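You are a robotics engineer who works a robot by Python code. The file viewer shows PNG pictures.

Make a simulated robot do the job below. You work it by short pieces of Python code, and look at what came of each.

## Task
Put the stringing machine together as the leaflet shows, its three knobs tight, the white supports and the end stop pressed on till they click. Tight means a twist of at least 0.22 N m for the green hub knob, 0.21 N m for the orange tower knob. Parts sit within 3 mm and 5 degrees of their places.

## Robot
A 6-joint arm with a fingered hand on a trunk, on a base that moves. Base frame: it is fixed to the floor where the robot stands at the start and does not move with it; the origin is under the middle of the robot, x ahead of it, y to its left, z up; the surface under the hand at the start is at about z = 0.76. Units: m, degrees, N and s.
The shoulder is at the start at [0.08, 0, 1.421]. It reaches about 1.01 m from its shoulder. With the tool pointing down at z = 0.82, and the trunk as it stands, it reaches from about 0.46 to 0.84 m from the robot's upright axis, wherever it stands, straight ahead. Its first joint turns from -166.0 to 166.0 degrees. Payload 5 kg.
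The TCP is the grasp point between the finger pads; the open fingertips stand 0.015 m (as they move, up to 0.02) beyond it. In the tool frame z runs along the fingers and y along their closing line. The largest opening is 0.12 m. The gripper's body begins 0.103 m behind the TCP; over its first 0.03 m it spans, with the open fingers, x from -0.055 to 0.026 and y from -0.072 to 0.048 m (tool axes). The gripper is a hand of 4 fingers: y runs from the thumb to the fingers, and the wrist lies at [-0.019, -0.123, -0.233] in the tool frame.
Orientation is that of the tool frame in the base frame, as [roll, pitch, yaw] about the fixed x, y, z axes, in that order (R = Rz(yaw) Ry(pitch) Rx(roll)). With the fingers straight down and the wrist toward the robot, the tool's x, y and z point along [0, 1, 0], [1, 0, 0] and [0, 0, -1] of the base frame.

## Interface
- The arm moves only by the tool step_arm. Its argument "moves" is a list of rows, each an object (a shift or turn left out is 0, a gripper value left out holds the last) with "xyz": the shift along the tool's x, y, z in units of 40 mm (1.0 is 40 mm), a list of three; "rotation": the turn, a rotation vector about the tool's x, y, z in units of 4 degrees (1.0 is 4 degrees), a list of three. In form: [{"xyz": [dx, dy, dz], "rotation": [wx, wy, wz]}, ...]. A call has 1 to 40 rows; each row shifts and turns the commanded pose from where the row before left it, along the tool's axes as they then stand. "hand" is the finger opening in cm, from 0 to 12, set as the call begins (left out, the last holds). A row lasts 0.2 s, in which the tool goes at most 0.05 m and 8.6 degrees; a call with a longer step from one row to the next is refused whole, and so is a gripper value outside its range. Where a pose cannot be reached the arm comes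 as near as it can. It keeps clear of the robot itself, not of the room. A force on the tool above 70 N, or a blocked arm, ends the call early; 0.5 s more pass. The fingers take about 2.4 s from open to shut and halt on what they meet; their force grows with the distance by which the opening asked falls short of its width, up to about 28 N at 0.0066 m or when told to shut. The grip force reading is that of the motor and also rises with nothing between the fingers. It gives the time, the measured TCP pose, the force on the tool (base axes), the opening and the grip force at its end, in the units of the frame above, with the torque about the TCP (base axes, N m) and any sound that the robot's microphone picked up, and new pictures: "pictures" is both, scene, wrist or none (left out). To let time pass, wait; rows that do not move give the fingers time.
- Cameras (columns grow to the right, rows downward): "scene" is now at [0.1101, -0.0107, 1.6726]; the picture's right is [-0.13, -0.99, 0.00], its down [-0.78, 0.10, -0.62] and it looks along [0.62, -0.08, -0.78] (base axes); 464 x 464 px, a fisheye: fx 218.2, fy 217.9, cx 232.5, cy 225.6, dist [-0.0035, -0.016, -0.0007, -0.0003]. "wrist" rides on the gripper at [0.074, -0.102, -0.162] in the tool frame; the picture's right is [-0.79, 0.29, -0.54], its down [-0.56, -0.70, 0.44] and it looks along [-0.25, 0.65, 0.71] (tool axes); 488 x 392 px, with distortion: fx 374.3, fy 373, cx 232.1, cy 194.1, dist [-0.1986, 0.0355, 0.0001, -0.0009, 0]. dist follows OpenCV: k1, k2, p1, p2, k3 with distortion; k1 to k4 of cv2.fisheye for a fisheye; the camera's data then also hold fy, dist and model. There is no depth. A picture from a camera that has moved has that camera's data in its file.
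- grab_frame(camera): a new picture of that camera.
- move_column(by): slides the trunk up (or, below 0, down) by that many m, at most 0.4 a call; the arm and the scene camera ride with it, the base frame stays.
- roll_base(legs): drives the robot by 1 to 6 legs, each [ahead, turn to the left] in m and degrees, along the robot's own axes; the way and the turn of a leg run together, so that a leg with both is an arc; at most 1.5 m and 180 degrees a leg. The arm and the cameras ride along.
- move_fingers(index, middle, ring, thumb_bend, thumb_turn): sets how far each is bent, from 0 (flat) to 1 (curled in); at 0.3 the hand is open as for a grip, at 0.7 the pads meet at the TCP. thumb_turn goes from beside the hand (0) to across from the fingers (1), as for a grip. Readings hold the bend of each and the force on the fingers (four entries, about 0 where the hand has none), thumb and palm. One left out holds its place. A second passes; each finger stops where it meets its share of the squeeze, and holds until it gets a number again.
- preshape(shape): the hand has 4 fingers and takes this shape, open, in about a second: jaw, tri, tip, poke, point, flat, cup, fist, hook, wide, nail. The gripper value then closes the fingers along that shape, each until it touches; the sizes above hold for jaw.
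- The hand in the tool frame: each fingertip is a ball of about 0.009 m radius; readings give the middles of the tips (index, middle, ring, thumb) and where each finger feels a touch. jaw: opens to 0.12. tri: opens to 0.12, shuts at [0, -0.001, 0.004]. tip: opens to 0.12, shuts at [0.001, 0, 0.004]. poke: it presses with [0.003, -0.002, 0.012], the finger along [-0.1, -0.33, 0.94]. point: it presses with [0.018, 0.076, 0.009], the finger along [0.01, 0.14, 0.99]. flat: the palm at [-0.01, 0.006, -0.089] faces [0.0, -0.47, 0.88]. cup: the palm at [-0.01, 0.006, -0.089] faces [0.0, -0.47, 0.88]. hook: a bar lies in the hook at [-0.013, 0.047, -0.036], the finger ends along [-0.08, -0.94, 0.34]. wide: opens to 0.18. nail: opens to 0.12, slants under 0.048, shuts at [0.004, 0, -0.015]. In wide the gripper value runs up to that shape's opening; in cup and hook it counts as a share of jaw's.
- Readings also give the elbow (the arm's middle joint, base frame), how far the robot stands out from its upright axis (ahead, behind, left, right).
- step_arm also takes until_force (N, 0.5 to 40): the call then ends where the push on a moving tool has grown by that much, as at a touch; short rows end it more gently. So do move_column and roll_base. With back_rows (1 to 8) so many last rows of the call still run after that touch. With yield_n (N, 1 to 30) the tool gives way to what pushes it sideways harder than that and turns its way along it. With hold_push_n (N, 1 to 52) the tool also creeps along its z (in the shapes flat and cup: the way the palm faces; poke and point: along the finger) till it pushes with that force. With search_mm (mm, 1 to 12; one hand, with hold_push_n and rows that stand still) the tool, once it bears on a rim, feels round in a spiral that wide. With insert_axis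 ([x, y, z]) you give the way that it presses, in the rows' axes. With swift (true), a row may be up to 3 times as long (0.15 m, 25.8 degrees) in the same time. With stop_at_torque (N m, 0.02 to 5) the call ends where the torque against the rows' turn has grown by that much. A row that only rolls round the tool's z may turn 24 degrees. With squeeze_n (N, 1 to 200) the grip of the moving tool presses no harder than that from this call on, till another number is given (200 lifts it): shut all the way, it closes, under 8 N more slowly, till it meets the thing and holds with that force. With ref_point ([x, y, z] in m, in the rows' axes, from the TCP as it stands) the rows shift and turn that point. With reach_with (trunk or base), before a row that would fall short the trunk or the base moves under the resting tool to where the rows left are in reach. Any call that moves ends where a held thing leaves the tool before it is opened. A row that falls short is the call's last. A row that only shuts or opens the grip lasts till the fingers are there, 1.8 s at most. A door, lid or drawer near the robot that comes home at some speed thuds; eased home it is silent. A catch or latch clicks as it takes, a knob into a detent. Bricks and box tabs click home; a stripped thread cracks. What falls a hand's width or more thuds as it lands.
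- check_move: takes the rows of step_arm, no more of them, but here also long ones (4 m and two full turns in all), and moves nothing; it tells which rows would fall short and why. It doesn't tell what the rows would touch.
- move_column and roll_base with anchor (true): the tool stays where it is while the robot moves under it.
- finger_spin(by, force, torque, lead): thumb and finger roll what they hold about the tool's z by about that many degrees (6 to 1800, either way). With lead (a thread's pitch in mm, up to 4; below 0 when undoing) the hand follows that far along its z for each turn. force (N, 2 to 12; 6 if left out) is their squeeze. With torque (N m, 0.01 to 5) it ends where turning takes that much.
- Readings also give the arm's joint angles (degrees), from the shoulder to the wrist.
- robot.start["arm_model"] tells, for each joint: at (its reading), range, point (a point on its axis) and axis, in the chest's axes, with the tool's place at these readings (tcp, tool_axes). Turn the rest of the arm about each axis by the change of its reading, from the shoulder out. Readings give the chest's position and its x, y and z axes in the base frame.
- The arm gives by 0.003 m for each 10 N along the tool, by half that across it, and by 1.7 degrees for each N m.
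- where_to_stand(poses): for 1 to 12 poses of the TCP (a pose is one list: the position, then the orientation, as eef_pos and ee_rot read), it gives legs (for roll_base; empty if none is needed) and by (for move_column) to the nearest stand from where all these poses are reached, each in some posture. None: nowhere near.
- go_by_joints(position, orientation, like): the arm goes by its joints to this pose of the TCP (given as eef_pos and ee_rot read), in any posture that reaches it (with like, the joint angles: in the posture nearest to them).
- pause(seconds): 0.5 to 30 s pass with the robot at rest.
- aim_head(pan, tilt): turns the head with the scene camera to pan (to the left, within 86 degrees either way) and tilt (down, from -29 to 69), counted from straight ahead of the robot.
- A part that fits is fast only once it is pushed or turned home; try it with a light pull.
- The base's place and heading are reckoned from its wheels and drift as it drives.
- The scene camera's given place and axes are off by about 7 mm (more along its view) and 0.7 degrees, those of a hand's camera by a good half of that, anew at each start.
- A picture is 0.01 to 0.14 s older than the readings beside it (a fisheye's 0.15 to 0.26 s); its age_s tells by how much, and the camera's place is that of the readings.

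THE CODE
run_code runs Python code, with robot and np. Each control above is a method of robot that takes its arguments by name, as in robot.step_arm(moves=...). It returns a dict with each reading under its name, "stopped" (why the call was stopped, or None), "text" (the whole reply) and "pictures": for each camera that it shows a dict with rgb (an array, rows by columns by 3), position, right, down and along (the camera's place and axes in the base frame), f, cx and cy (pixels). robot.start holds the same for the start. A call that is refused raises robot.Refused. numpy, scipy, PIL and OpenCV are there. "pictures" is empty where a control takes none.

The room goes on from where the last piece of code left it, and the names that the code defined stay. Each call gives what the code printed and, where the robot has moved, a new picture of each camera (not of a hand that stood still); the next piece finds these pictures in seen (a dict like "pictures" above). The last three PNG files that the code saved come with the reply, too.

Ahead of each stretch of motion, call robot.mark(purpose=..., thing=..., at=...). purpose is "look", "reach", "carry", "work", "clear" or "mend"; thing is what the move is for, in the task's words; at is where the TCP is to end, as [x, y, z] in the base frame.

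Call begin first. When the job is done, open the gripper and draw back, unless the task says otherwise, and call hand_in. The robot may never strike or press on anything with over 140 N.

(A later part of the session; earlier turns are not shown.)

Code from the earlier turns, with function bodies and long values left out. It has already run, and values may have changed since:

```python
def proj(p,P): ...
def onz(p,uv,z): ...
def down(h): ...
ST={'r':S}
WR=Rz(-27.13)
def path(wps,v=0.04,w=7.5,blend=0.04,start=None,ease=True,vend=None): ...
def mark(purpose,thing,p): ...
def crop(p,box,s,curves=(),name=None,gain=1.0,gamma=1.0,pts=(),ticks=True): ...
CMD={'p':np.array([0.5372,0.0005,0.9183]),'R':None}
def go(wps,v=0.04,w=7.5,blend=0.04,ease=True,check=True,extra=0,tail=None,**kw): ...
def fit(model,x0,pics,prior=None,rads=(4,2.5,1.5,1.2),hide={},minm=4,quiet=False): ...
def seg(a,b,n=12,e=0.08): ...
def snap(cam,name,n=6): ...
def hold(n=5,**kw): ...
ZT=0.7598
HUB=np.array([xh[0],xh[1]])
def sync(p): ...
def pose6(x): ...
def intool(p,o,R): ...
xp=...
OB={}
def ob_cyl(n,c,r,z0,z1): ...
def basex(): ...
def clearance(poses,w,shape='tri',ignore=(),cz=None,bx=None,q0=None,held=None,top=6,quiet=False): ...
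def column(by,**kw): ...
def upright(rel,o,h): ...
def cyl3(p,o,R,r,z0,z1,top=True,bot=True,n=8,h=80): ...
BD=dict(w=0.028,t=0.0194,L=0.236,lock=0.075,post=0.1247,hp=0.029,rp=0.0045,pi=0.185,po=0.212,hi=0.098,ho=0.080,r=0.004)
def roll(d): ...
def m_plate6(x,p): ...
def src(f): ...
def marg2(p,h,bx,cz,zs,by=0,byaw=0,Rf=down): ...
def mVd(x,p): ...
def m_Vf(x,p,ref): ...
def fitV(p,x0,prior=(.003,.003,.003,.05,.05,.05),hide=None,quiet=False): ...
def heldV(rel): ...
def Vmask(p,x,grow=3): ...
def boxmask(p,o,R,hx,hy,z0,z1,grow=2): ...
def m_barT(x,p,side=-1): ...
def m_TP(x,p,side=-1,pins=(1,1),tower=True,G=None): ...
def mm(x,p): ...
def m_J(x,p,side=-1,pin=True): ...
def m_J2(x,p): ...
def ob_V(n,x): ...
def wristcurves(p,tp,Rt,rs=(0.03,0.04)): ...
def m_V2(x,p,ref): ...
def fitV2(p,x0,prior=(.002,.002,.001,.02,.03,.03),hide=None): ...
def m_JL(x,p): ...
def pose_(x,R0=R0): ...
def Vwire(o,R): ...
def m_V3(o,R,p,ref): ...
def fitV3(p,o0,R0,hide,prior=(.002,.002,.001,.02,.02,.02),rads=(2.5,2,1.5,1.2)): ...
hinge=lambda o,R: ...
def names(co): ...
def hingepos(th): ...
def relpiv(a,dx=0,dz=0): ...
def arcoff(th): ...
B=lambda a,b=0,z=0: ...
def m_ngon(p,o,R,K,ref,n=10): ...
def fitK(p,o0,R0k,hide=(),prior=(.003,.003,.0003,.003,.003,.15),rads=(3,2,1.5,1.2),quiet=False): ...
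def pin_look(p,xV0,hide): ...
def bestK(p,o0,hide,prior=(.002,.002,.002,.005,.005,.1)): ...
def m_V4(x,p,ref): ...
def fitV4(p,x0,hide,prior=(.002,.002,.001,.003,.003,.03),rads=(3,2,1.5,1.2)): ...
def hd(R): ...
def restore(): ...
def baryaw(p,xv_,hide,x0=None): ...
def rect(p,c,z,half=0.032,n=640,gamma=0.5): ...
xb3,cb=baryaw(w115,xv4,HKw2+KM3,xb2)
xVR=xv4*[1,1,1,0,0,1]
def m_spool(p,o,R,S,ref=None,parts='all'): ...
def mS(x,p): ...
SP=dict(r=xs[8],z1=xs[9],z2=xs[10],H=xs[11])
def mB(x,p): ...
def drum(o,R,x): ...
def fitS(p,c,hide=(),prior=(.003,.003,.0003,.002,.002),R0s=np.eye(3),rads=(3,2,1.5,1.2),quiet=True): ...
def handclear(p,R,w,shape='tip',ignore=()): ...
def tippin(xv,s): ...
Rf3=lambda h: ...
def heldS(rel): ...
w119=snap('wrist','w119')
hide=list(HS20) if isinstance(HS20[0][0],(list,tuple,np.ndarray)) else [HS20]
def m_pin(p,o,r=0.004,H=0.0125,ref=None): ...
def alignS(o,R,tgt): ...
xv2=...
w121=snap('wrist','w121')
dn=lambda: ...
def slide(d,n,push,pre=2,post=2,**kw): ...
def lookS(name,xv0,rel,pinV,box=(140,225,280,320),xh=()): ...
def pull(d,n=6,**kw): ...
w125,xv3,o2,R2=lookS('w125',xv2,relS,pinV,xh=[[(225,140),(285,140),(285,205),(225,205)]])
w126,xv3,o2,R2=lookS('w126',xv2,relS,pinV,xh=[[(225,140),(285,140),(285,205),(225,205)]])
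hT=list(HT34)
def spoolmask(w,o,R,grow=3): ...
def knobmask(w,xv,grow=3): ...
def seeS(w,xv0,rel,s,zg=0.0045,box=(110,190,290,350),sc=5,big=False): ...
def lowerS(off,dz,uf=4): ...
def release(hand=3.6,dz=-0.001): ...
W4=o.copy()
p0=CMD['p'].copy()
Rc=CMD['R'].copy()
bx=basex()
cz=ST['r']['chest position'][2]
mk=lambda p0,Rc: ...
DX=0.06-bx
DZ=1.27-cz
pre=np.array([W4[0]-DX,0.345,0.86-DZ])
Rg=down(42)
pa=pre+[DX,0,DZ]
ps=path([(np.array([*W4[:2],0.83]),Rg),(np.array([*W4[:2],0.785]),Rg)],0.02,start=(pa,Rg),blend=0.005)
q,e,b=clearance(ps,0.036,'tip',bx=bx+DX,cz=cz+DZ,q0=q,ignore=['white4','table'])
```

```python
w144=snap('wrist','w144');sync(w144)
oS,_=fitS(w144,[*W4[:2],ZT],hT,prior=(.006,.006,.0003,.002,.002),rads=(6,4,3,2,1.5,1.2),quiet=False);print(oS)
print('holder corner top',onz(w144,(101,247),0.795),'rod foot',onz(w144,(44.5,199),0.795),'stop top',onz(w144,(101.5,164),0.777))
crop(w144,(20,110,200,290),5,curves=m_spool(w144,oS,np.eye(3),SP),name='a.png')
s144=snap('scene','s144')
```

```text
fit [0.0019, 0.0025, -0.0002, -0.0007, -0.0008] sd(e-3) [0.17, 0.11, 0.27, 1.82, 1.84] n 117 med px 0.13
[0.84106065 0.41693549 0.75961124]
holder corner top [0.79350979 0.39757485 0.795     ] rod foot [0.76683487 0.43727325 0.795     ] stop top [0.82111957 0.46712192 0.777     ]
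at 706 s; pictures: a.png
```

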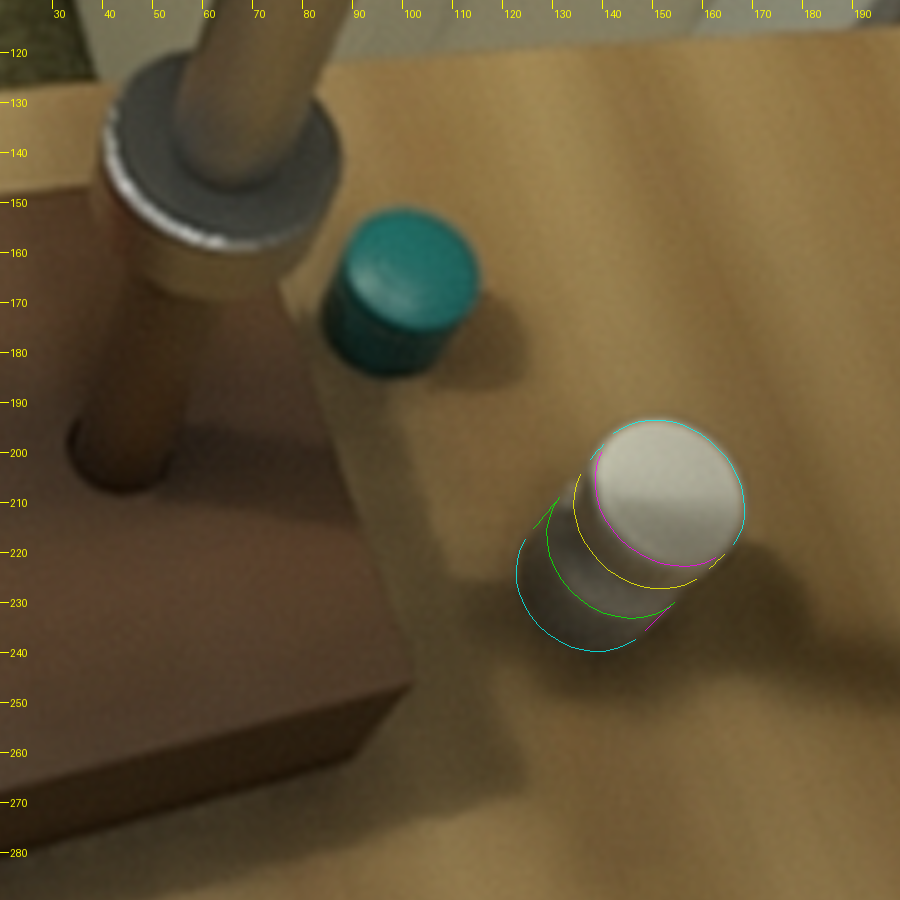

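```python
Rg=down(43)
pg=oS+[0,0,0.021]-Rg@np.array([0.001,-0.001,0.005]);print(pg)
r=go([(pg+[0,-0.01,0.055],Rg),(pg+[0,0,0.035],Rg),(pg,Rg)],v=0.018,blend=0.012,extra=1)
w145=snap('wrist','w145')
oS2,_=fitS(w145,oS,hT,quiet=False,rads=(4,3,2,1.5,1.2));gt=intool(w145,oS2+[0,0,0.021],np.eye(3))[0];print(oS2,(gt*1e3).round(1))
crop(w145,(150,200,300,340),6,curves=m_spool(w145,oS2,np.eye(3),SP),name='b.png')
```

```text
[0.842474   0.41688614 0.78561124]
t=708.2 p [0.842, 0.4175, 0.7848] h 43.3 tilt [-0.1, 0.2] F [-0.8, 0.6, 0.7] M [-0.01, -0.05, 0.0] w 0.0371 ff [0.1, 0.1, 0.0, 0.1, 0.0, 0.0] cz 1.2707  {"joints allow a turn about the tool's z of": [50.0, 0.0]}
   read-cmd mm [-0.4, 0.6, -0.8] deg [-0.06, 0.21, 0.27]
fit [0.0003, 0.0001, 0.0, -0.0004, -0.0008] sd(e-3) [0.21, 0.07, 0.26, 1.8, 1.88] n 86 med px 0.20
[0.84140583 0.41705336 0.75964515] [ 0.2 -0.7  3.9]
at 708 s; pictures: scene, wrist, b.png
```

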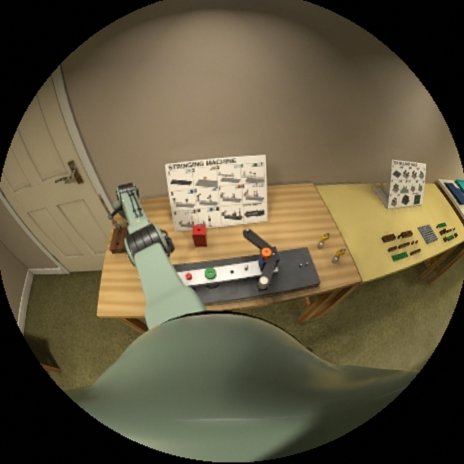

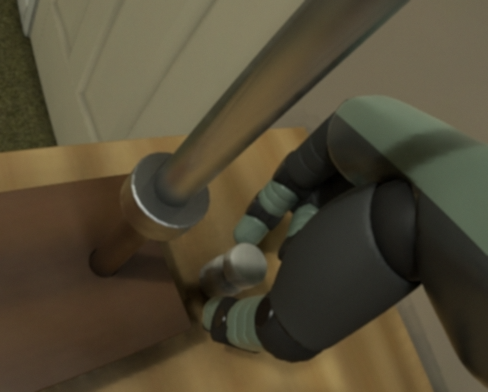

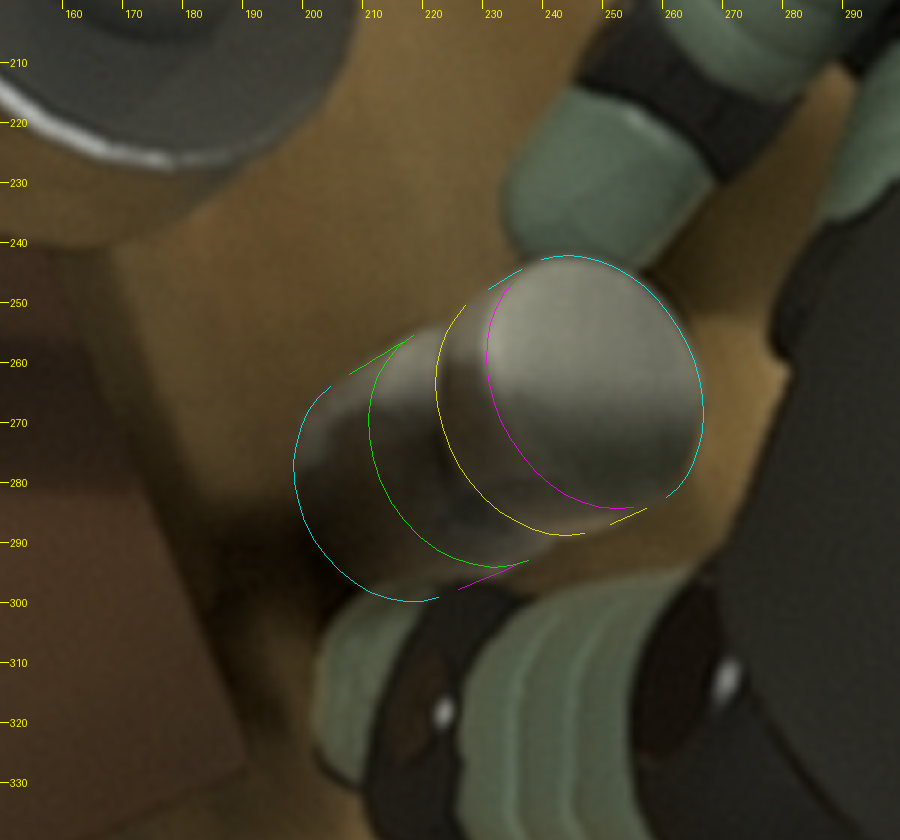

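```python
r=hold(5,hand=0,squeeze_n=14)
w146=snap('wrist','w146')
o2,R2=fitS(w146,oS2,hide,prior=(.002,.002,.0005,.03,.03),quiet=False);rel4=intool(w146,o2,R2)
print(o2,R2[:,2],((rel4[0]+rel4[1][:,2]*0.021)*1e3).round(1))
assert 0.012<r['width']<0.021 and r['finger forces'][0]>3
del OB['white4']
xVR=xv3.copy() if False else xVR
xR=np.array([0.5107,-0.174,0.9138,0,0,np.radians(93.9)]);TRf=tippin(xR,-1)+[0.001,0.002,0];TRf[2]=0.9245;print(TRf)
DZ=1.44-ST['r']['chest position'][2];bx=basex()
p1=CMD['p']+[0,0,DZ];tg=upright(rel4,TRf+[0,0,0.029],-8)
wps=[(np.array([0.80,0.31,0.985]),upright(rel4,TRf,35)[1]),(np.array([0.68,0.10,1.0]),upright(rel4,TRf,10)[1]),(np.array([0.625,-0.06,0.99]),tg[1]),tg]
ps=path(wps,0.04,7.5,0.04,start=(p1,CMD['R']));print(len(ps))
_,e,b=clearance(ps,0.016,'tip',held=heldS(rel4),cz=1.44)
```

```text
t=710.4 p [0.842, 0.4178, 0.7844] h 43.3 tilt [0.0, 0.1] F [-0.6, -0.3, 0.5] M [0.01, -0.0, 0.02] w 0.0153 ff [12.3, 0.0, 0.0, 0.0, 12.3, 0.0] cz 1.2707  {'mean force': [-0.03, 0.01, 0.24], 'touch': [[0.0034, 0.0098, 0.0044], None, None, [0.0002, -0.0125, 0.0024]], "joints allow a turn about the tool's z of": [50.0, 0.0]}
fit [-0.0011, -0.0008, -0.0002, -0.0502, 0.0304] sd(e-3) [0.36, 0.15, 0.36, 5.37, 5.78] n 64 med px 0.15
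[0.84030257 0.4162087  0.75939604] [0.03036485 0.05015993 0.9982795 ] [ 0.7 -1.   4.3]
[ 0.60787722 -0.11252074  0.9245    ]
17
ik err 0.0000 elbow x 0.13 q [20.0, 2.0, 124.0, 8.0, -87.0, -9.0] min margin 22 step 17 | VRp-1-HELD 14mm@16, VRw-1-HELD 27mm@16, rod-thumb 47mm@0, VRc-HELD 73mm@16, knobR-thumb 73mm@16, collar-HELD 84mm@0
at 710 s; pictures: scene, wrist
```

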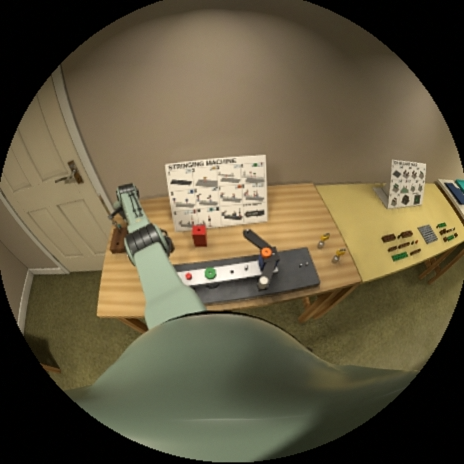

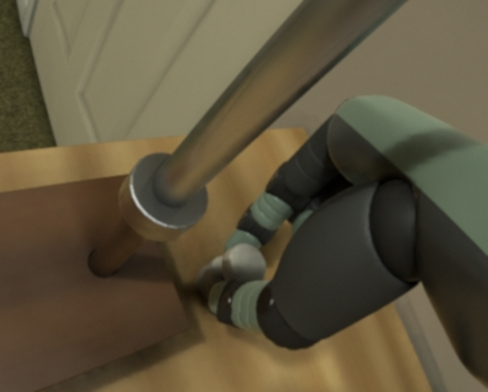

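```python
mark('carry','white support',TRf+[0,0,0.025])
r=column(DZ)
assert r['finger forces'][0]>3
r=go(wps,0.04,7.5,0.04,extra=1)
w147=snap('wrist','w147');sync(w147)
xq,pn,o3,R3=seeS(w147,xR+[0.001,0.002,0,0,0,0],rel4,-1,zg=0.0031,big=True)
```

```text
t=713.2 p [0.8434, 0.4175, 0.952] h 43.2 tilt [0.0, 0.1] F [0.1, 1.3, 0.5] M [0.02, 0.02, -0.02] w 0.0153 ff [12.8, 0.0, 0.0, 0.0, 12.6, 0.0] cz 1.4385  {'touch': [[0.0028, 0.0102, 0.004], None, None, [0.0012, -0.0127, 0.0026]]}
   read-cmd mm [1.0, 0.5, -2.7]
t=717.2 p [0.6064, -0.1112, 0.9782] h -8.1 tilt [0.8, -3.4] F [0.3, 0.6, 0.7] M [-0.01, -0.0, -0.01] w 0.0158 ff [12.4, 0.0, 0.1, 0.0, 12.6, 0.0] cz 1.4386  {'touch': [[0.0035, 0.0099, 0.0037], None, None, [0.0002, -0.0116, 0.0021]], "joints allow a turn about the tool's z of": [80.0, -70.0]}
   read-cmd mm [-2.1, 2.2, -0.7] deg [0.21, -0.19, -0.07]
V [ 0.512  -0.1722  0.9137] [-7.000e-02 -3.000e-02  9.423e+01] inner hole [ 0.511  -0.1586  0.9244]
pin [ 0.6082 -0.1121  0.9245] spool-pin [-2.6  1.9 30.2] axis [ 0.002 -0.006  1.   ] groove [ 1.4 -2.1  3.1] raw [ 1.3 -1.9  3.4]
at 717 s; pictures: scene, wrist, b.png
```

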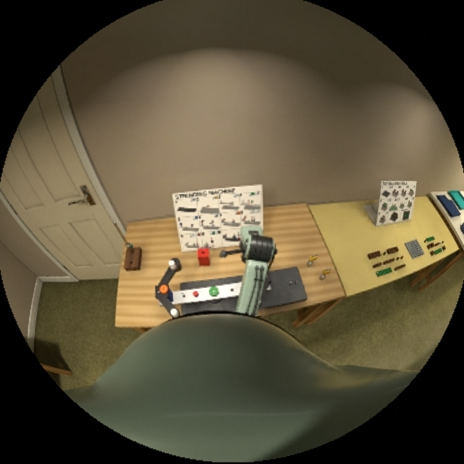

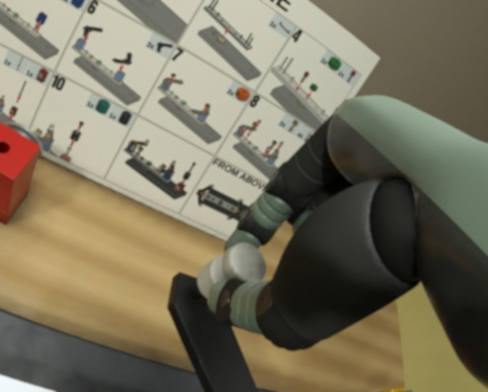

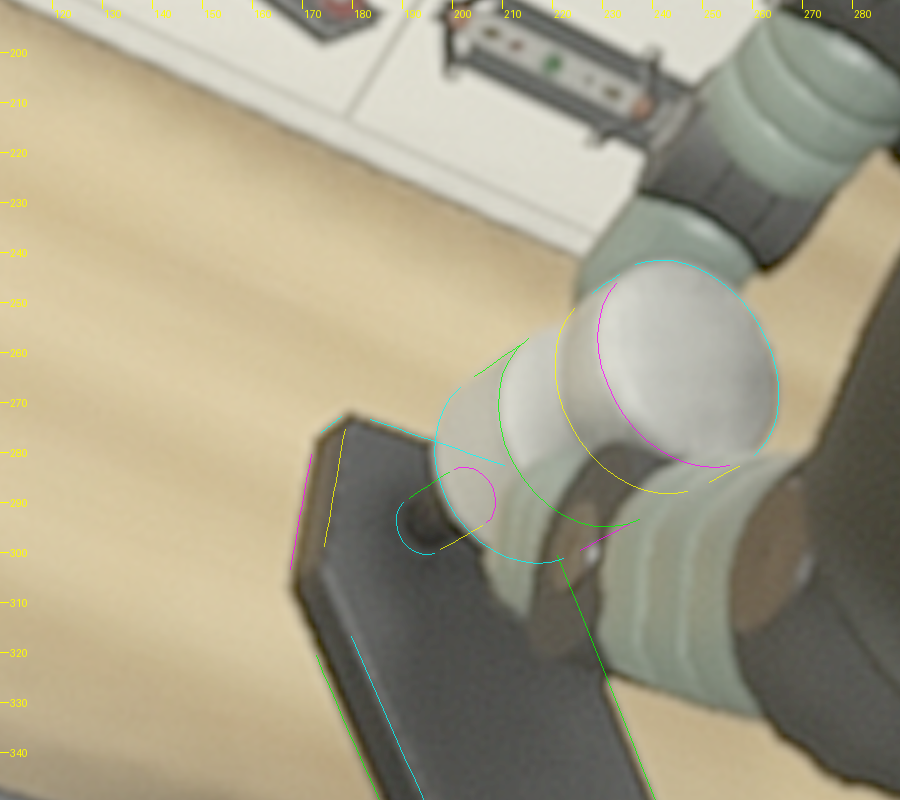

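```python
rel4=intool(w147,o3,R3)
tg=alignS(o3,R3,pn+[-0.0003,0,0.0185])
r=go([tg],v=0.008,extra=1)
w148=snap('wrist','w148')
xq,pn,o3,R3=seeS(w148,xq,rel4,-1,zg=0.0031,box=(150,220,280,335),sc=7)
```

```text
t=718.3 p [0.6097, -0.1144, 0.9681] h -7.9 tilt [0.1, -3.4] F [0.3, -0.2, 0.5] M [-0.01, -0.03, 0.05] w 0.0158 ff [12.5, 0.0, 0.0, 0.0, 12.6, 0.0] cz 1.4386  {'touch': [[0.0034, 0.0106, 0.0044], None, None, [0.0009, -0.012, 0.0024]], "joints allow a turn about the tool's z of": [80.0, -70.0]}
   read-cmd mm [0.1, -0.5, 0.9] deg [-0.31, 0.16, 0.17]
V [ 0.5117 -0.1721  0.9137] [-1.200e-01 -7.000e-02  9.422e+01] inner hole [ 0.5106 -0.1586  0.9244]
pin [ 0.6078 -0.112   0.9245] spool-pin [ 0.1 -0.2 18.9] axis [0.004 0.004 1.   ] groove [ 1.6 -2.   3.1] raw [ 1.6 -2.1  3.1]
at 718 s; pictures: scene, wrist, b.png
```

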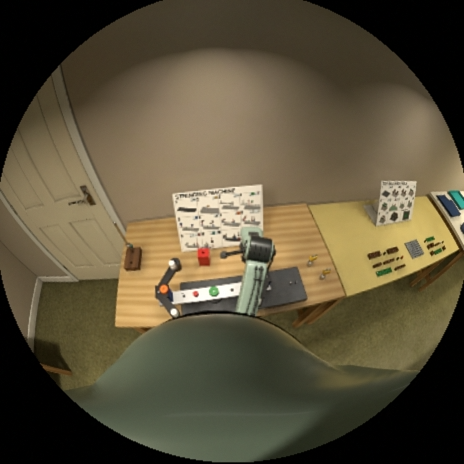

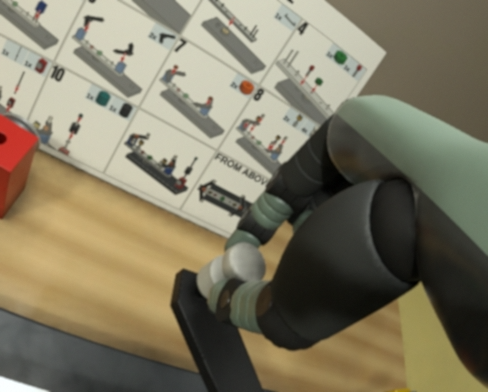

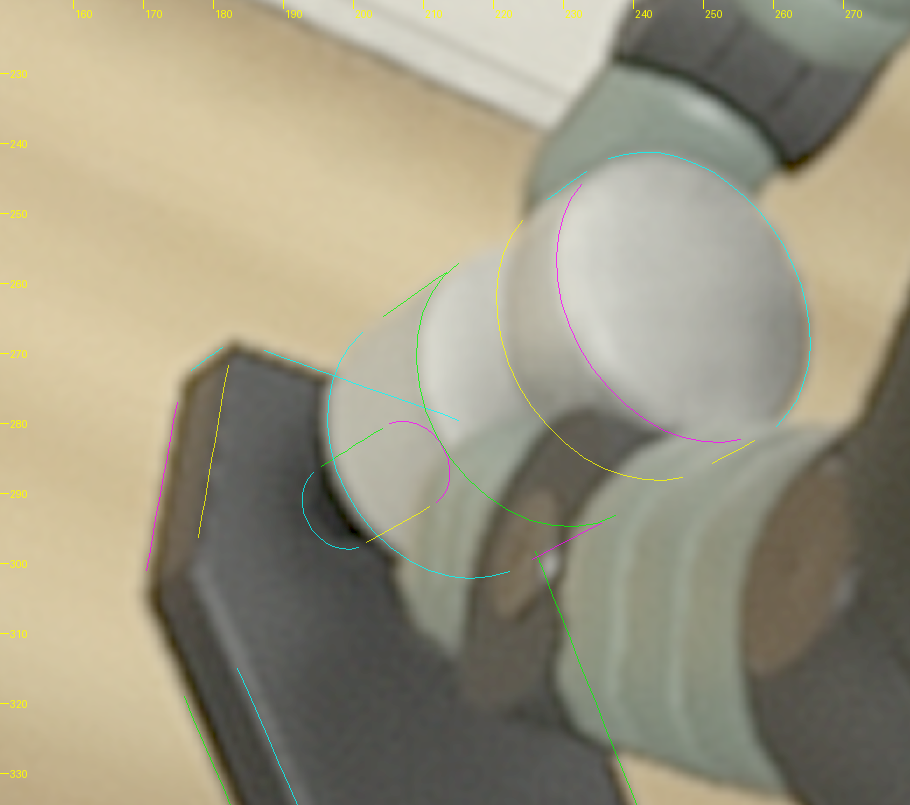

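```python
r=lowerS([0.0002,-0.0001],0.020,uf=4)
w149=snap('wrist','w149')
xq,pn,o3,R3=seeS(w149,xq,rel4,-1,zg=0.0031,box=(150,220,280,335),sc=7)
if (o3-pn)[2]<0.004:
    mark('work','white support',CMD['p'])
    r=hold(7,hold_push_n=13,insert_axis=dn(),squeeze_n=16)
    if 'snap' in str(r.get('heard')):
        r=pull(0.010,6)
    w150=snap('wrist','w150')
    xq,pn,o3,R3=seeS(w150,xq,rel4,-1,zg=0.0031,box=(150,220,280,335),sc=7)
```

```text
t=719.7 p [0.6099, -0.1154, 0.9615] h -7.9 tilt [0.1, -3.5] F [0.6, -0.3, -0.5] M [0.03, -0.01, 0.02] w 0.0165 ff [12.7, 0.0, 0.0, 0.0, 13.1, 0.0] cz 1.4384 STOP:stopped in row 5: the force on the tool changed by as much as was asked; the commanded pose now lies on the row's line, as far along as the tool got {'touch': [[0.003, 0.0096, 0.0031], None, None, [0.0005, -0.0117, 0.0022]], "joints allow a turn about the tool's z of": [80.0, -80.0], 'stopped in row 5': "the force on the tool changed by as much as was asked; the commanded pose now lies on the row's line, as far along as the tool got"}
V [ 0.5119 -0.1726  0.9136] [-1.800e-01 -8.000e-02  9.431e+01] inner hole [ 0.5108 -0.159   0.9243]
pin [ 0.6079 -0.1122  0.9245] spool-pin [-0.2 -0.9 12.6] axis [ 0.008 -0.006  1.   ] groove [ 1.8 -2.1  3.1] raw [ 1.9 -2.3  2.7]
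at 720 s; pictures: scene, wrist, b.png
```

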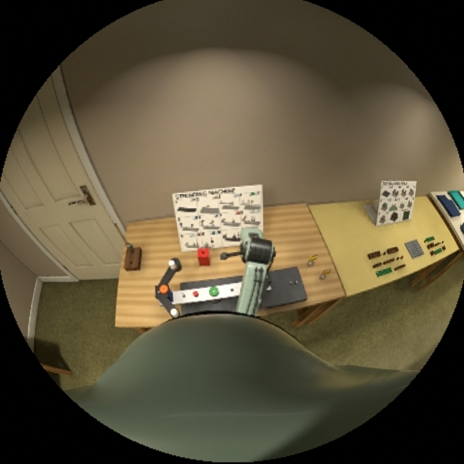

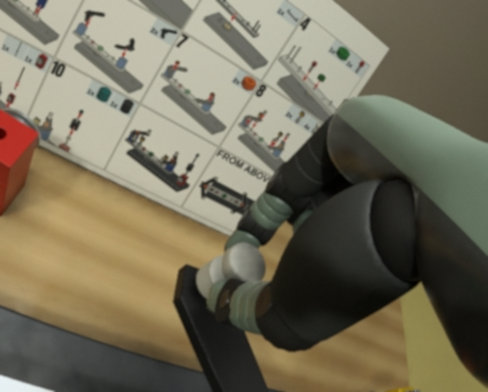

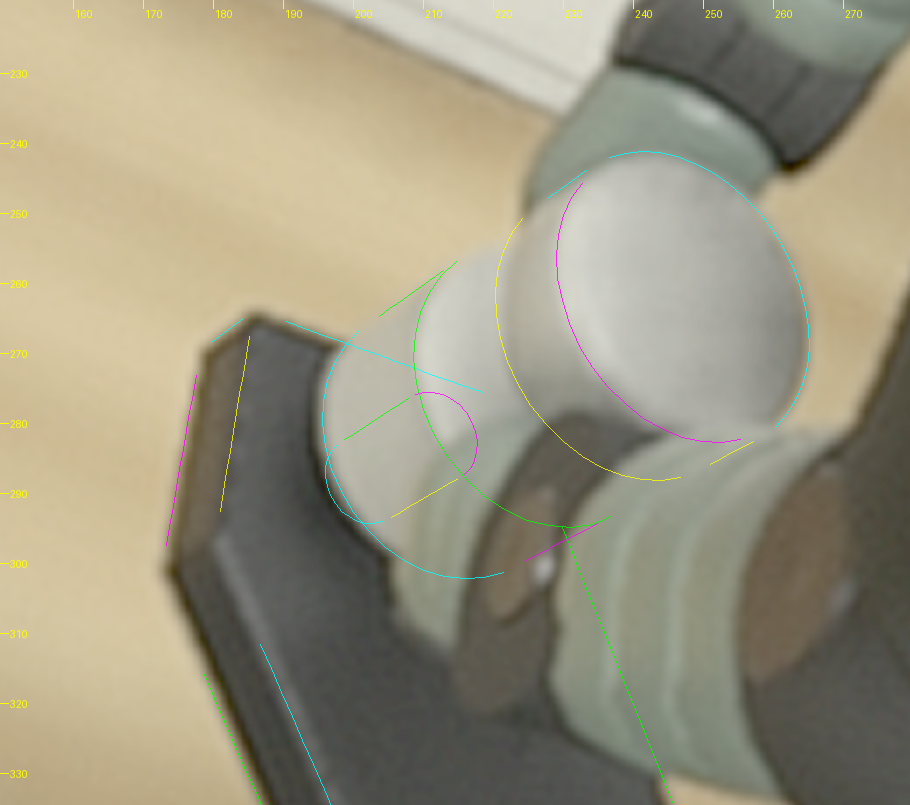

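```python
r=slide([0.0002,0.0012,0],4,3.5,pre=0,post=6)
w150=snap('wrist','w150')
xq,pn,o3,R3=seeS(w150,xq,rel4,-1,zg=0.0031,box=(150,220,280,335),sc=7)
```

```text
t=721.9 p [0.6107, -0.1141, 0.9505] h -8.1 tilt [0.1, -3.5] F [-1.2, -0.1, 4.3] M [0.0, 0.0, -0.01] w 0.0166 ff [13.0, 0.1, 0.1, 0.0, 13.8, 0.0] cz 1.4385  {'mean force': [0.01, 0.13, 0.84], 'touch': [[0.0032, 0.01, 0.005], None, None, [0.0005, -0.0129, 0.0024]], "joints allow a turn about the tool's z of": [90.0, -80.0]}
V [ 0.5125 -0.1732  0.9135] [-2.300e-01 -8.000e-02  9.441e+01] inner hole [ 0.5114 -0.1596  0.9242]
pin [ 0.6083 -0.1126  0.9245] spool-pin [ 0.5 -0.4  1.1] axis [0.005 0.002 1.   ] groove [ 1.7 -1.9  3.1] raw [ 1.8 -1.9  3. ]
at 722 s; pictures: scene, wrist, b.png
```

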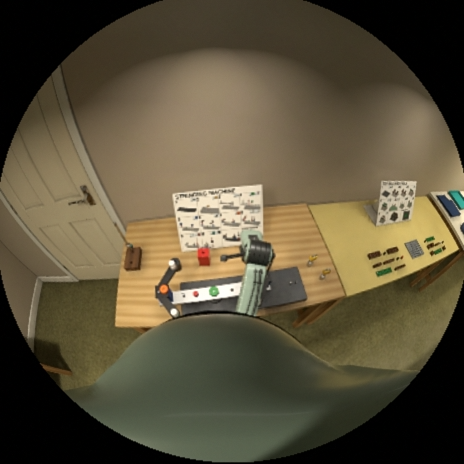

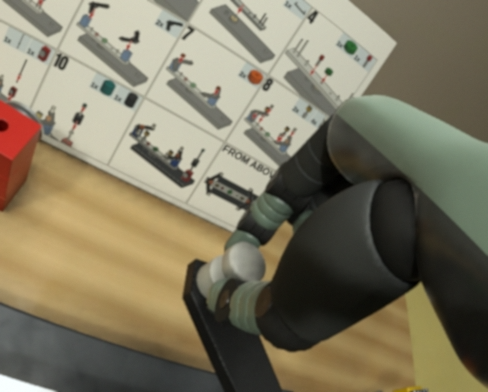

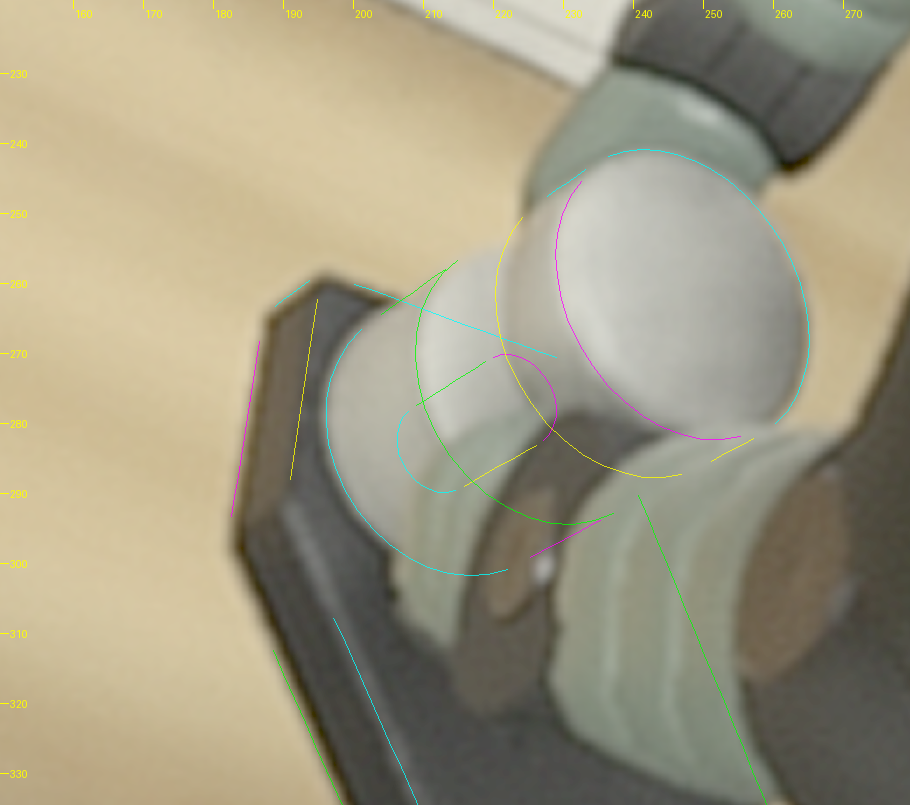

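```python
mark('work','white support',CMD['p'])
r=hold(6,hold_push_n=13,insert_axis=dn(),squeeze_n=16)
if 'snap' in str(r.get('heard')):
    f=(WR.T@r['wrist_force'])[2]
    r=pull(0.00075*(f+3),6)
w151=snap('wrist','w151')
xq,pn,o3,R3=seeS(w151,xq,rel4,-1,zg=0.0031,box=(150,220,280,335),sc=7)
```

```text
t=723.3 p [0.6094, -0.1143, 0.9486] h -8.0 tilt [0.1, -3.6] F [0.2, 0.2, 13.0] M [-0.01, 0.1, 0.0] w 0.017 ff [17.2, 0.0, 0.0, 0.1, 18.9, 0.0] cz 1.4379  {'mean force': [-0.7, 1.06, 10.93], 'touch': [[0.0023, 0.0096, 0.0041], None, None, [0.0007, -0.0118, 0.0049]], "joints allow a turn about the tool's z of": [90.0, -80.0], 'heard': 'snap'}
t=725.3 p [0.6089, -0.1143, 0.9545] h -8.1 tilt [0.2, -3.4] F [0.8, -0.2, -0.5] M [0.03, 0.01, -0.03] w 0.0168 ff [16.1, 0.1, 0.0, 0.0, 15.5, 0.0] cz 1.4383  {'mean force': [-0.06, -0.63, -0.21], 'touch': [[0.002, 0.0087, 0.0027], None, None, [0.0011, -0.0113, 0.0018]], "joints allow a turn about the tool's z of": [80.0, -80.0], 'heard': 'pop'}
V [ 0.5122 -0.1725  0.9135] [-2.90e-01 -8.00e-02  9.41e+01] inner hole [ 0.5112 -0.1588  0.9241]
pin [ 0.6083 -0.1123  0.9245] spool-pin [-0.7 -0.2  6. ] axis [-0.013  0.007  1.   ] groove [ 1.3 -2.1  3.1] raw [ 1.4 -2.2  2.9]
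at 725 s; pictures: scene, wrist, b.png
```

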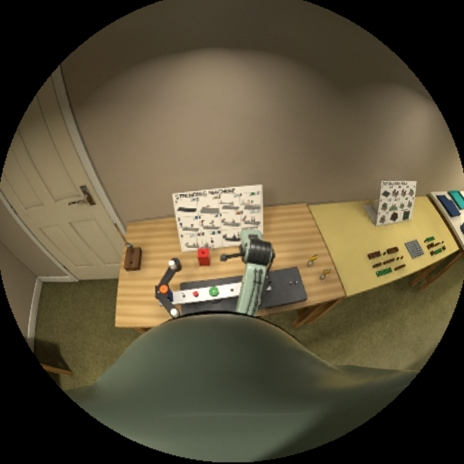

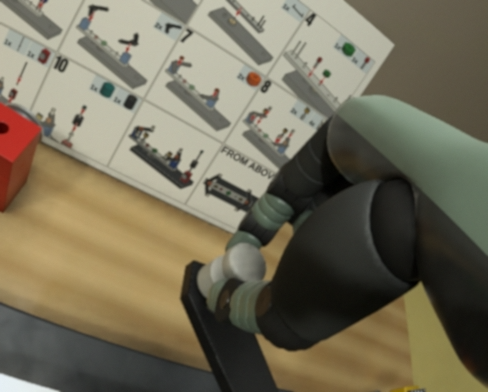

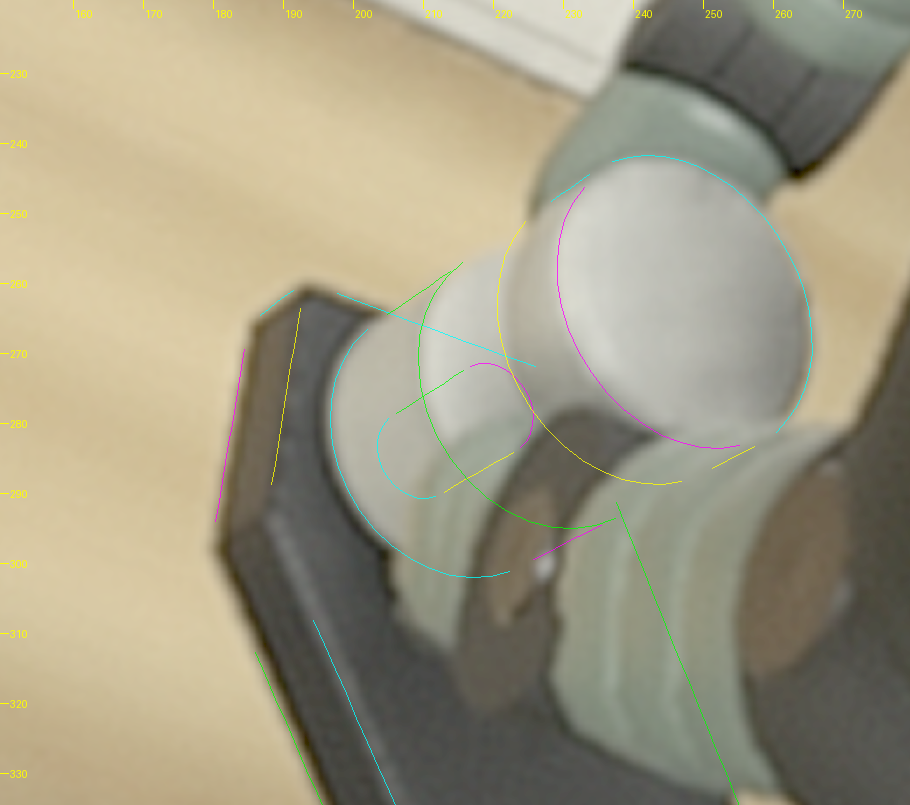

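```python
mark('mend','white support',CMD['p']-[0,0,0.006])
r=go([(CMD['p']-[0,0,0.007],CMD['R'])],v=0.003,ease=False,until_force=4)
r=hold(6,hold_push_n=13,insert_axis=dn())
w152=snap('wrist','w152')
xq,pn,o3,R3=seeS(w152,xq,rel4,-1,zg=0.0031,box=(150,220,280,335),sc=7)
```

```text
t=726.7 p [0.6096, -0.1128, 0.9501] h -8.1 tilt [0.2, -3.4] F [0.6, -0.3, 1.8] M [0.04, -0.02, -0.03] w 0.0157 ff [16.5, 0.0, 0.0, 0.0, 15.8, 0.1] cz 1.4382 STOP:stopped in row 3: the force on the tool changed by as much as was asked; the commanded pose now lies on the row's line, as far along as the tool got {'touch': [[0.002, 0.0101, 0.003], None, None, [0.0, -0.0121, 0.0014]], "joints allow a turn about the tool's z of": [90.0, -80.0], 'stopped in row 3': "the force on the tool changed by as much as was asked; the commanded pose now lies on the row's line, as far along as the tool got"}
t=728.1 p [0.6101, -0.113, 0.9488] h -8.0 tilt [0.1, -3.5] F [-0.8, 0.4, 13.8] M [0.03, 0.11, 0.03] w 0.0158 ff [17.5, 0.1, 0.0, 0.1, 18.8, 0.0] cz 1.4387  {'mean force': [-0.37, 0.63, 9.98], 'touch': [[0.002, 0.01, 0.004], None, None, [0.0003, -0.0127, 0.005]], "joints allow a turn about the tool's z of": [90.0, -80.0], 'heard': 'snap'}
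V [ 0.5122 -0.173   0.9135] [-3.000e-01 -8.000e-02  9.423e+01] inner hole [ 0.5112 -0.1593  0.9241]
pin [ 0.6082 -0.1126  0.9245] spool-pin [ 0.2 -0.6  0. ] axis [-0.012  0.01   1.   ] groove [ 0.6 -1.6  3.1] raw [ 1.  -2.1  2.3]
at 728 s; pictures: scene, wrist, b.png
```

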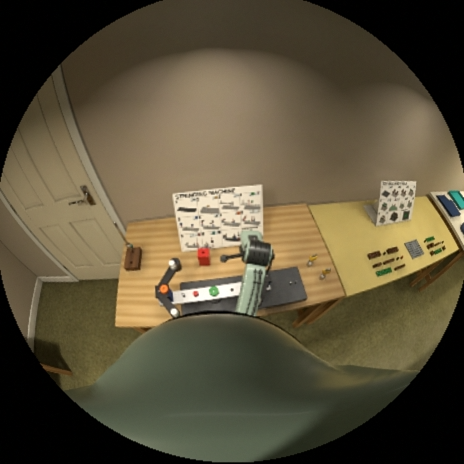

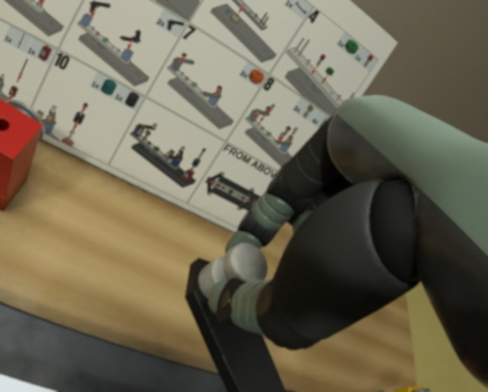

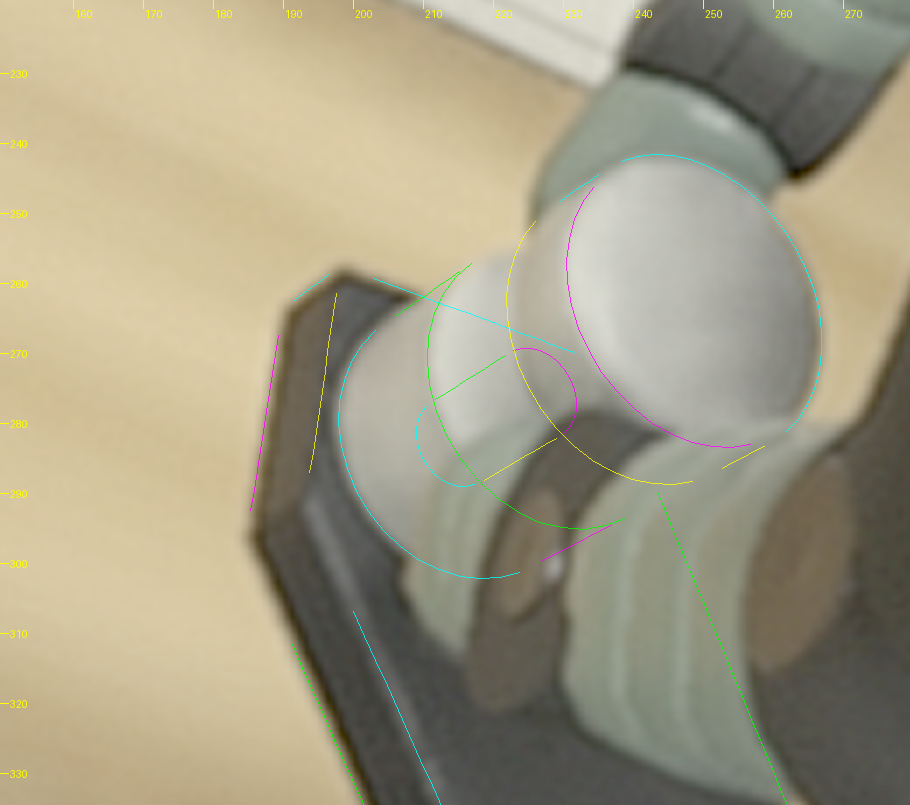

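```python
mark('work','white support',CMD['p'])
def lightpull(d0,goal=-2.0,k=0.0005):
    r=pull(d0,4)
    for i in range(3):
        f=r['mean force'][2]
        if f<goal+0.5 or r.get('heard'):break
        r=pull(float(np.clip((f-goal)*k,0.0008,0.003)),2)
    return r
r=lightpull(0.0062)
w153=snap('wrist','w153')
xq,pn,o3,R3=seeS(w153,xq,rel4,-1,zg=0.0031,box=(150,220,280,335),sc=7)
```

```text
t=729.4 p [0.6103, -0.1131, 0.9492] h -8.0 tilt [0.2, -3.1] F [0.8, -0.3, 2.9] M [0.02, 0.09, 0.02] w 0.0157 ff [17.0, 0.0, 0.1, 0.0, 16.6, 0.0] cz 1.4378  {'mean force': [-0.5, 0.62, 2.41], 'touch': [[0.0022, 0.0094, 0.003], None, None, [0.0008, -0.012, 0.0036]], "joints allow a turn about the tool's z of": [90.0, -80.0]}
t=730.3 p [0.6093, -0.1138, 0.9494] h -8.0 tilt [0.2, -3.1] F [-1.2, -3.0, -2.2] M [-0.0, 0.05, -0.01] w 0.0159 ff [15.6, 0.0, 0.0, 0.0, 15.6, 0.1] cz 1.4372  {'mean force': [-1.49, -1.23, -2.06], 'touch': [[0.0017, 0.0098, 0.003], None, None, [-0.0003, -0.012, 0.0024]], "joints allow a turn about the tool's z of": [90.0, -80.0]}
V [ 0.5123 -0.1732  0.9134] [-3.200e-01 -8.000e-02  9.431e+01] inner hole [ 0.5112 -0.1596  0.9241]
pin [ 0.6081 -0.1127  0.9245] spool-pin [-0.2 -0.2  0.7] axis [-0.002  0.009  1.   ] groove [ 0.8 -1.7  3.1] raw [ 0.8 -1.7  3.1]
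at 730 s; pictures: scene, wrist, b.png
```

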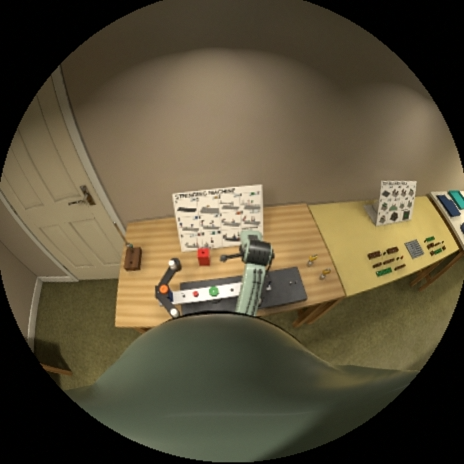

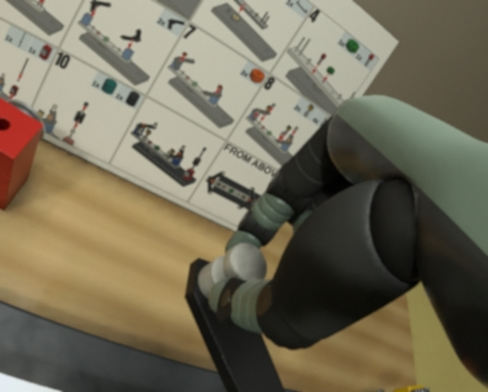

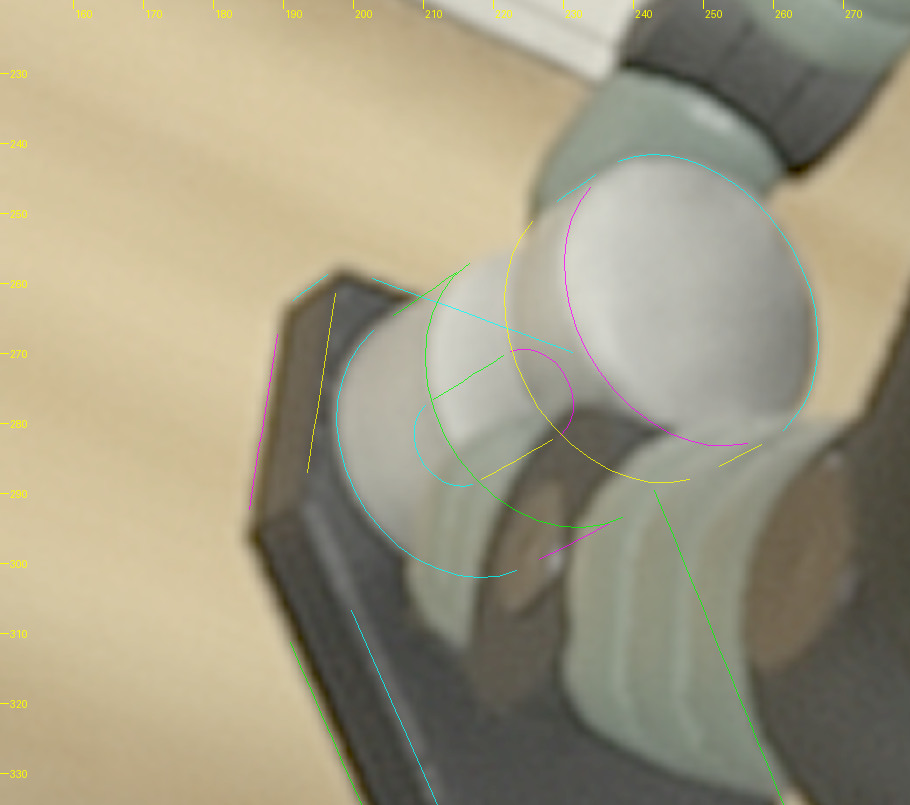

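```python
ob_cyl('supRf',o3[:2],0.012,0.9245,0.9595);xVR=xq.copy()
print(xb3,xp if 'xp' in globals() else None)
s153=snap('scene','s153',n=10)
crop(s153,(150,240,340,330),5,name='a.png')
```

```text
[ 4.98829018e-01  2.56987304e-02  8.22543255e-01 -1.40970895e-04
 -1.48939242e-03  6.12677994e-02] [0.79533527 0.03239625 0.08516566 0.15028564 0.08334636]
at 730 s; pictures: a.png
```

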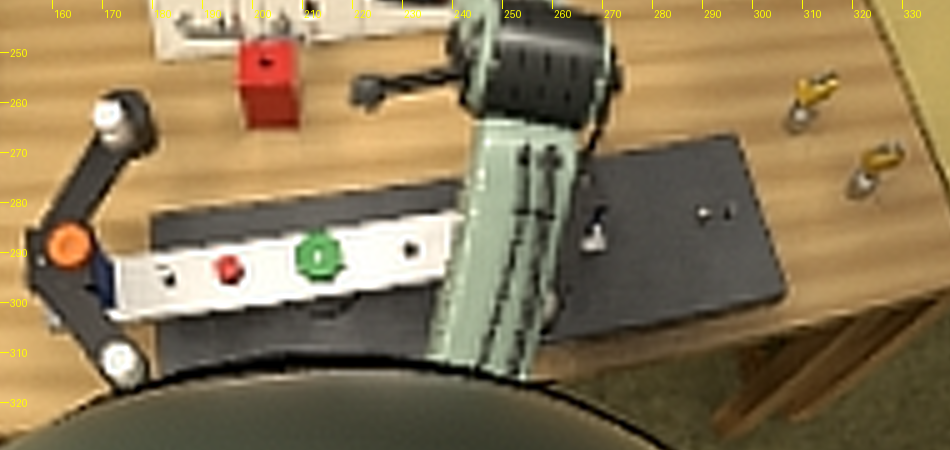

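```python
print(BD,HUB)
def relyaw(w,xvs,hh,show=None,xb0=None):
    xb0=xb3 if xb0 is None else xb0
    o,R=pose6(xb0)
    H=list(hh)
    for x_ in xvs: H+=Vmask(w,x_,3)
    for s in(1,-1):
        c=o+R@[0,s*0.1984,BD['t']]
        if np.isfinite(proj(w,(c+[0,0,0.03])[None])).all(): H.append(boxmask(w,c,R,0.0197,0.0269,0,0.069,3))
    def mb(x,q):
        o,R=pose6(x);B=lambda a,b=0,z=0:o+R@[b,a,z];w_,t,L=BD['w'],BD['t'],BD['L']
        return [seg(B(-L,w_,t),B(L,w_,t),160,.01),seg(B(-L,-w_,t),B(L,-w_,t),160,.01),seg(B(-L,-w_,0),B(L,-w_,0),160,.01)]+sum([cyl3(q,B(s*BD['post'],0,t),R,BD['rp'],0,BD['hp'],n=6) for s in(1,-1)],[])
    xb=fit(mb,xb0,[w],prior=[.003,.003,.0005,.0005,.0005,.02],hide={w['name']:H},rads=(4,3,2,1.2),minm=3,quiet=True)
    o,R=pose6(xb);Hb=[]
    for a in np.arange(-0.22,0.221,0.04):
        c=o+R@[0,a,0]
        if np.isfinite(proj(w,c[None])).all():
            try:Hb.append(boxmask(w,c,R,BD['w'],0.022,0,BD['t'],3))
            except Exception: pass
    mp=lambda x,q:m_plate6(x,q)[:-1]
    xq=fit(mp,[0,0,0.01,0],[w],prior=[.004,.004,.02,.0005],hide={w['name']:H+Hb},rads=(5,3,2,1.2),minm=2,quiet=True)
    print(w['name'],'bar',xb[:3].round(4),'yaw %.2f'%np.degrees(xb[5]),'plate',xq.round(4),'yaw %.2f'%np.degrees(xp[1]+xq[2]),'rel %.2f'%np.degrees(xb[5]-xp[1]-xq[2]))
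    if show: crop(w,(0,0,488,392),2,curves=mb(xb,w)+mp(xq,w),name=show,gamma=0.7)
    return xb,xq
for w in (w119,w121,w125): _=relyaw(w,[xv2],hide,'a.png')
```

```text
{'w': 0.028, 't': 0.0194, 'L': np.float64(0.23509308688483602), 'lock': 0.075, 'post': np.float64(0.12492444916294922), 'hp': np.float64(0.027661203772964486), 'rp': np.float64(0.004596976976712843), 'pi': np.float64(0.18480443342470415), 'po': np.float64(0.21198139744362096), 'hi': np.float64(0.0975207529870259), 'ho': np.float64(0.0770317190118063), 'r': np.float64(0.0035789566612067416)} [0.50101664 0.02361991]
w119 bar [0.4977 0.0246 0.8239] yaw 3.30 plate [-0.0018 -0.0001  0.0021 -0.0006] yaw 1.98 rel 1.33
w121 bar [0.4978 0.0256 0.8241] yaw 3.48 plate [-0.0018 -0.0001  0.0042  0.0004] yaw 2.10 rel 1.38
w125 bar [0.4974 0.0258 0.8245] yaw 3.45 plate [-0.0023 -0.0001  0.0036  0.0008] yaw 2.06 rel 1.38
at 730 s; pictures: a.png
```

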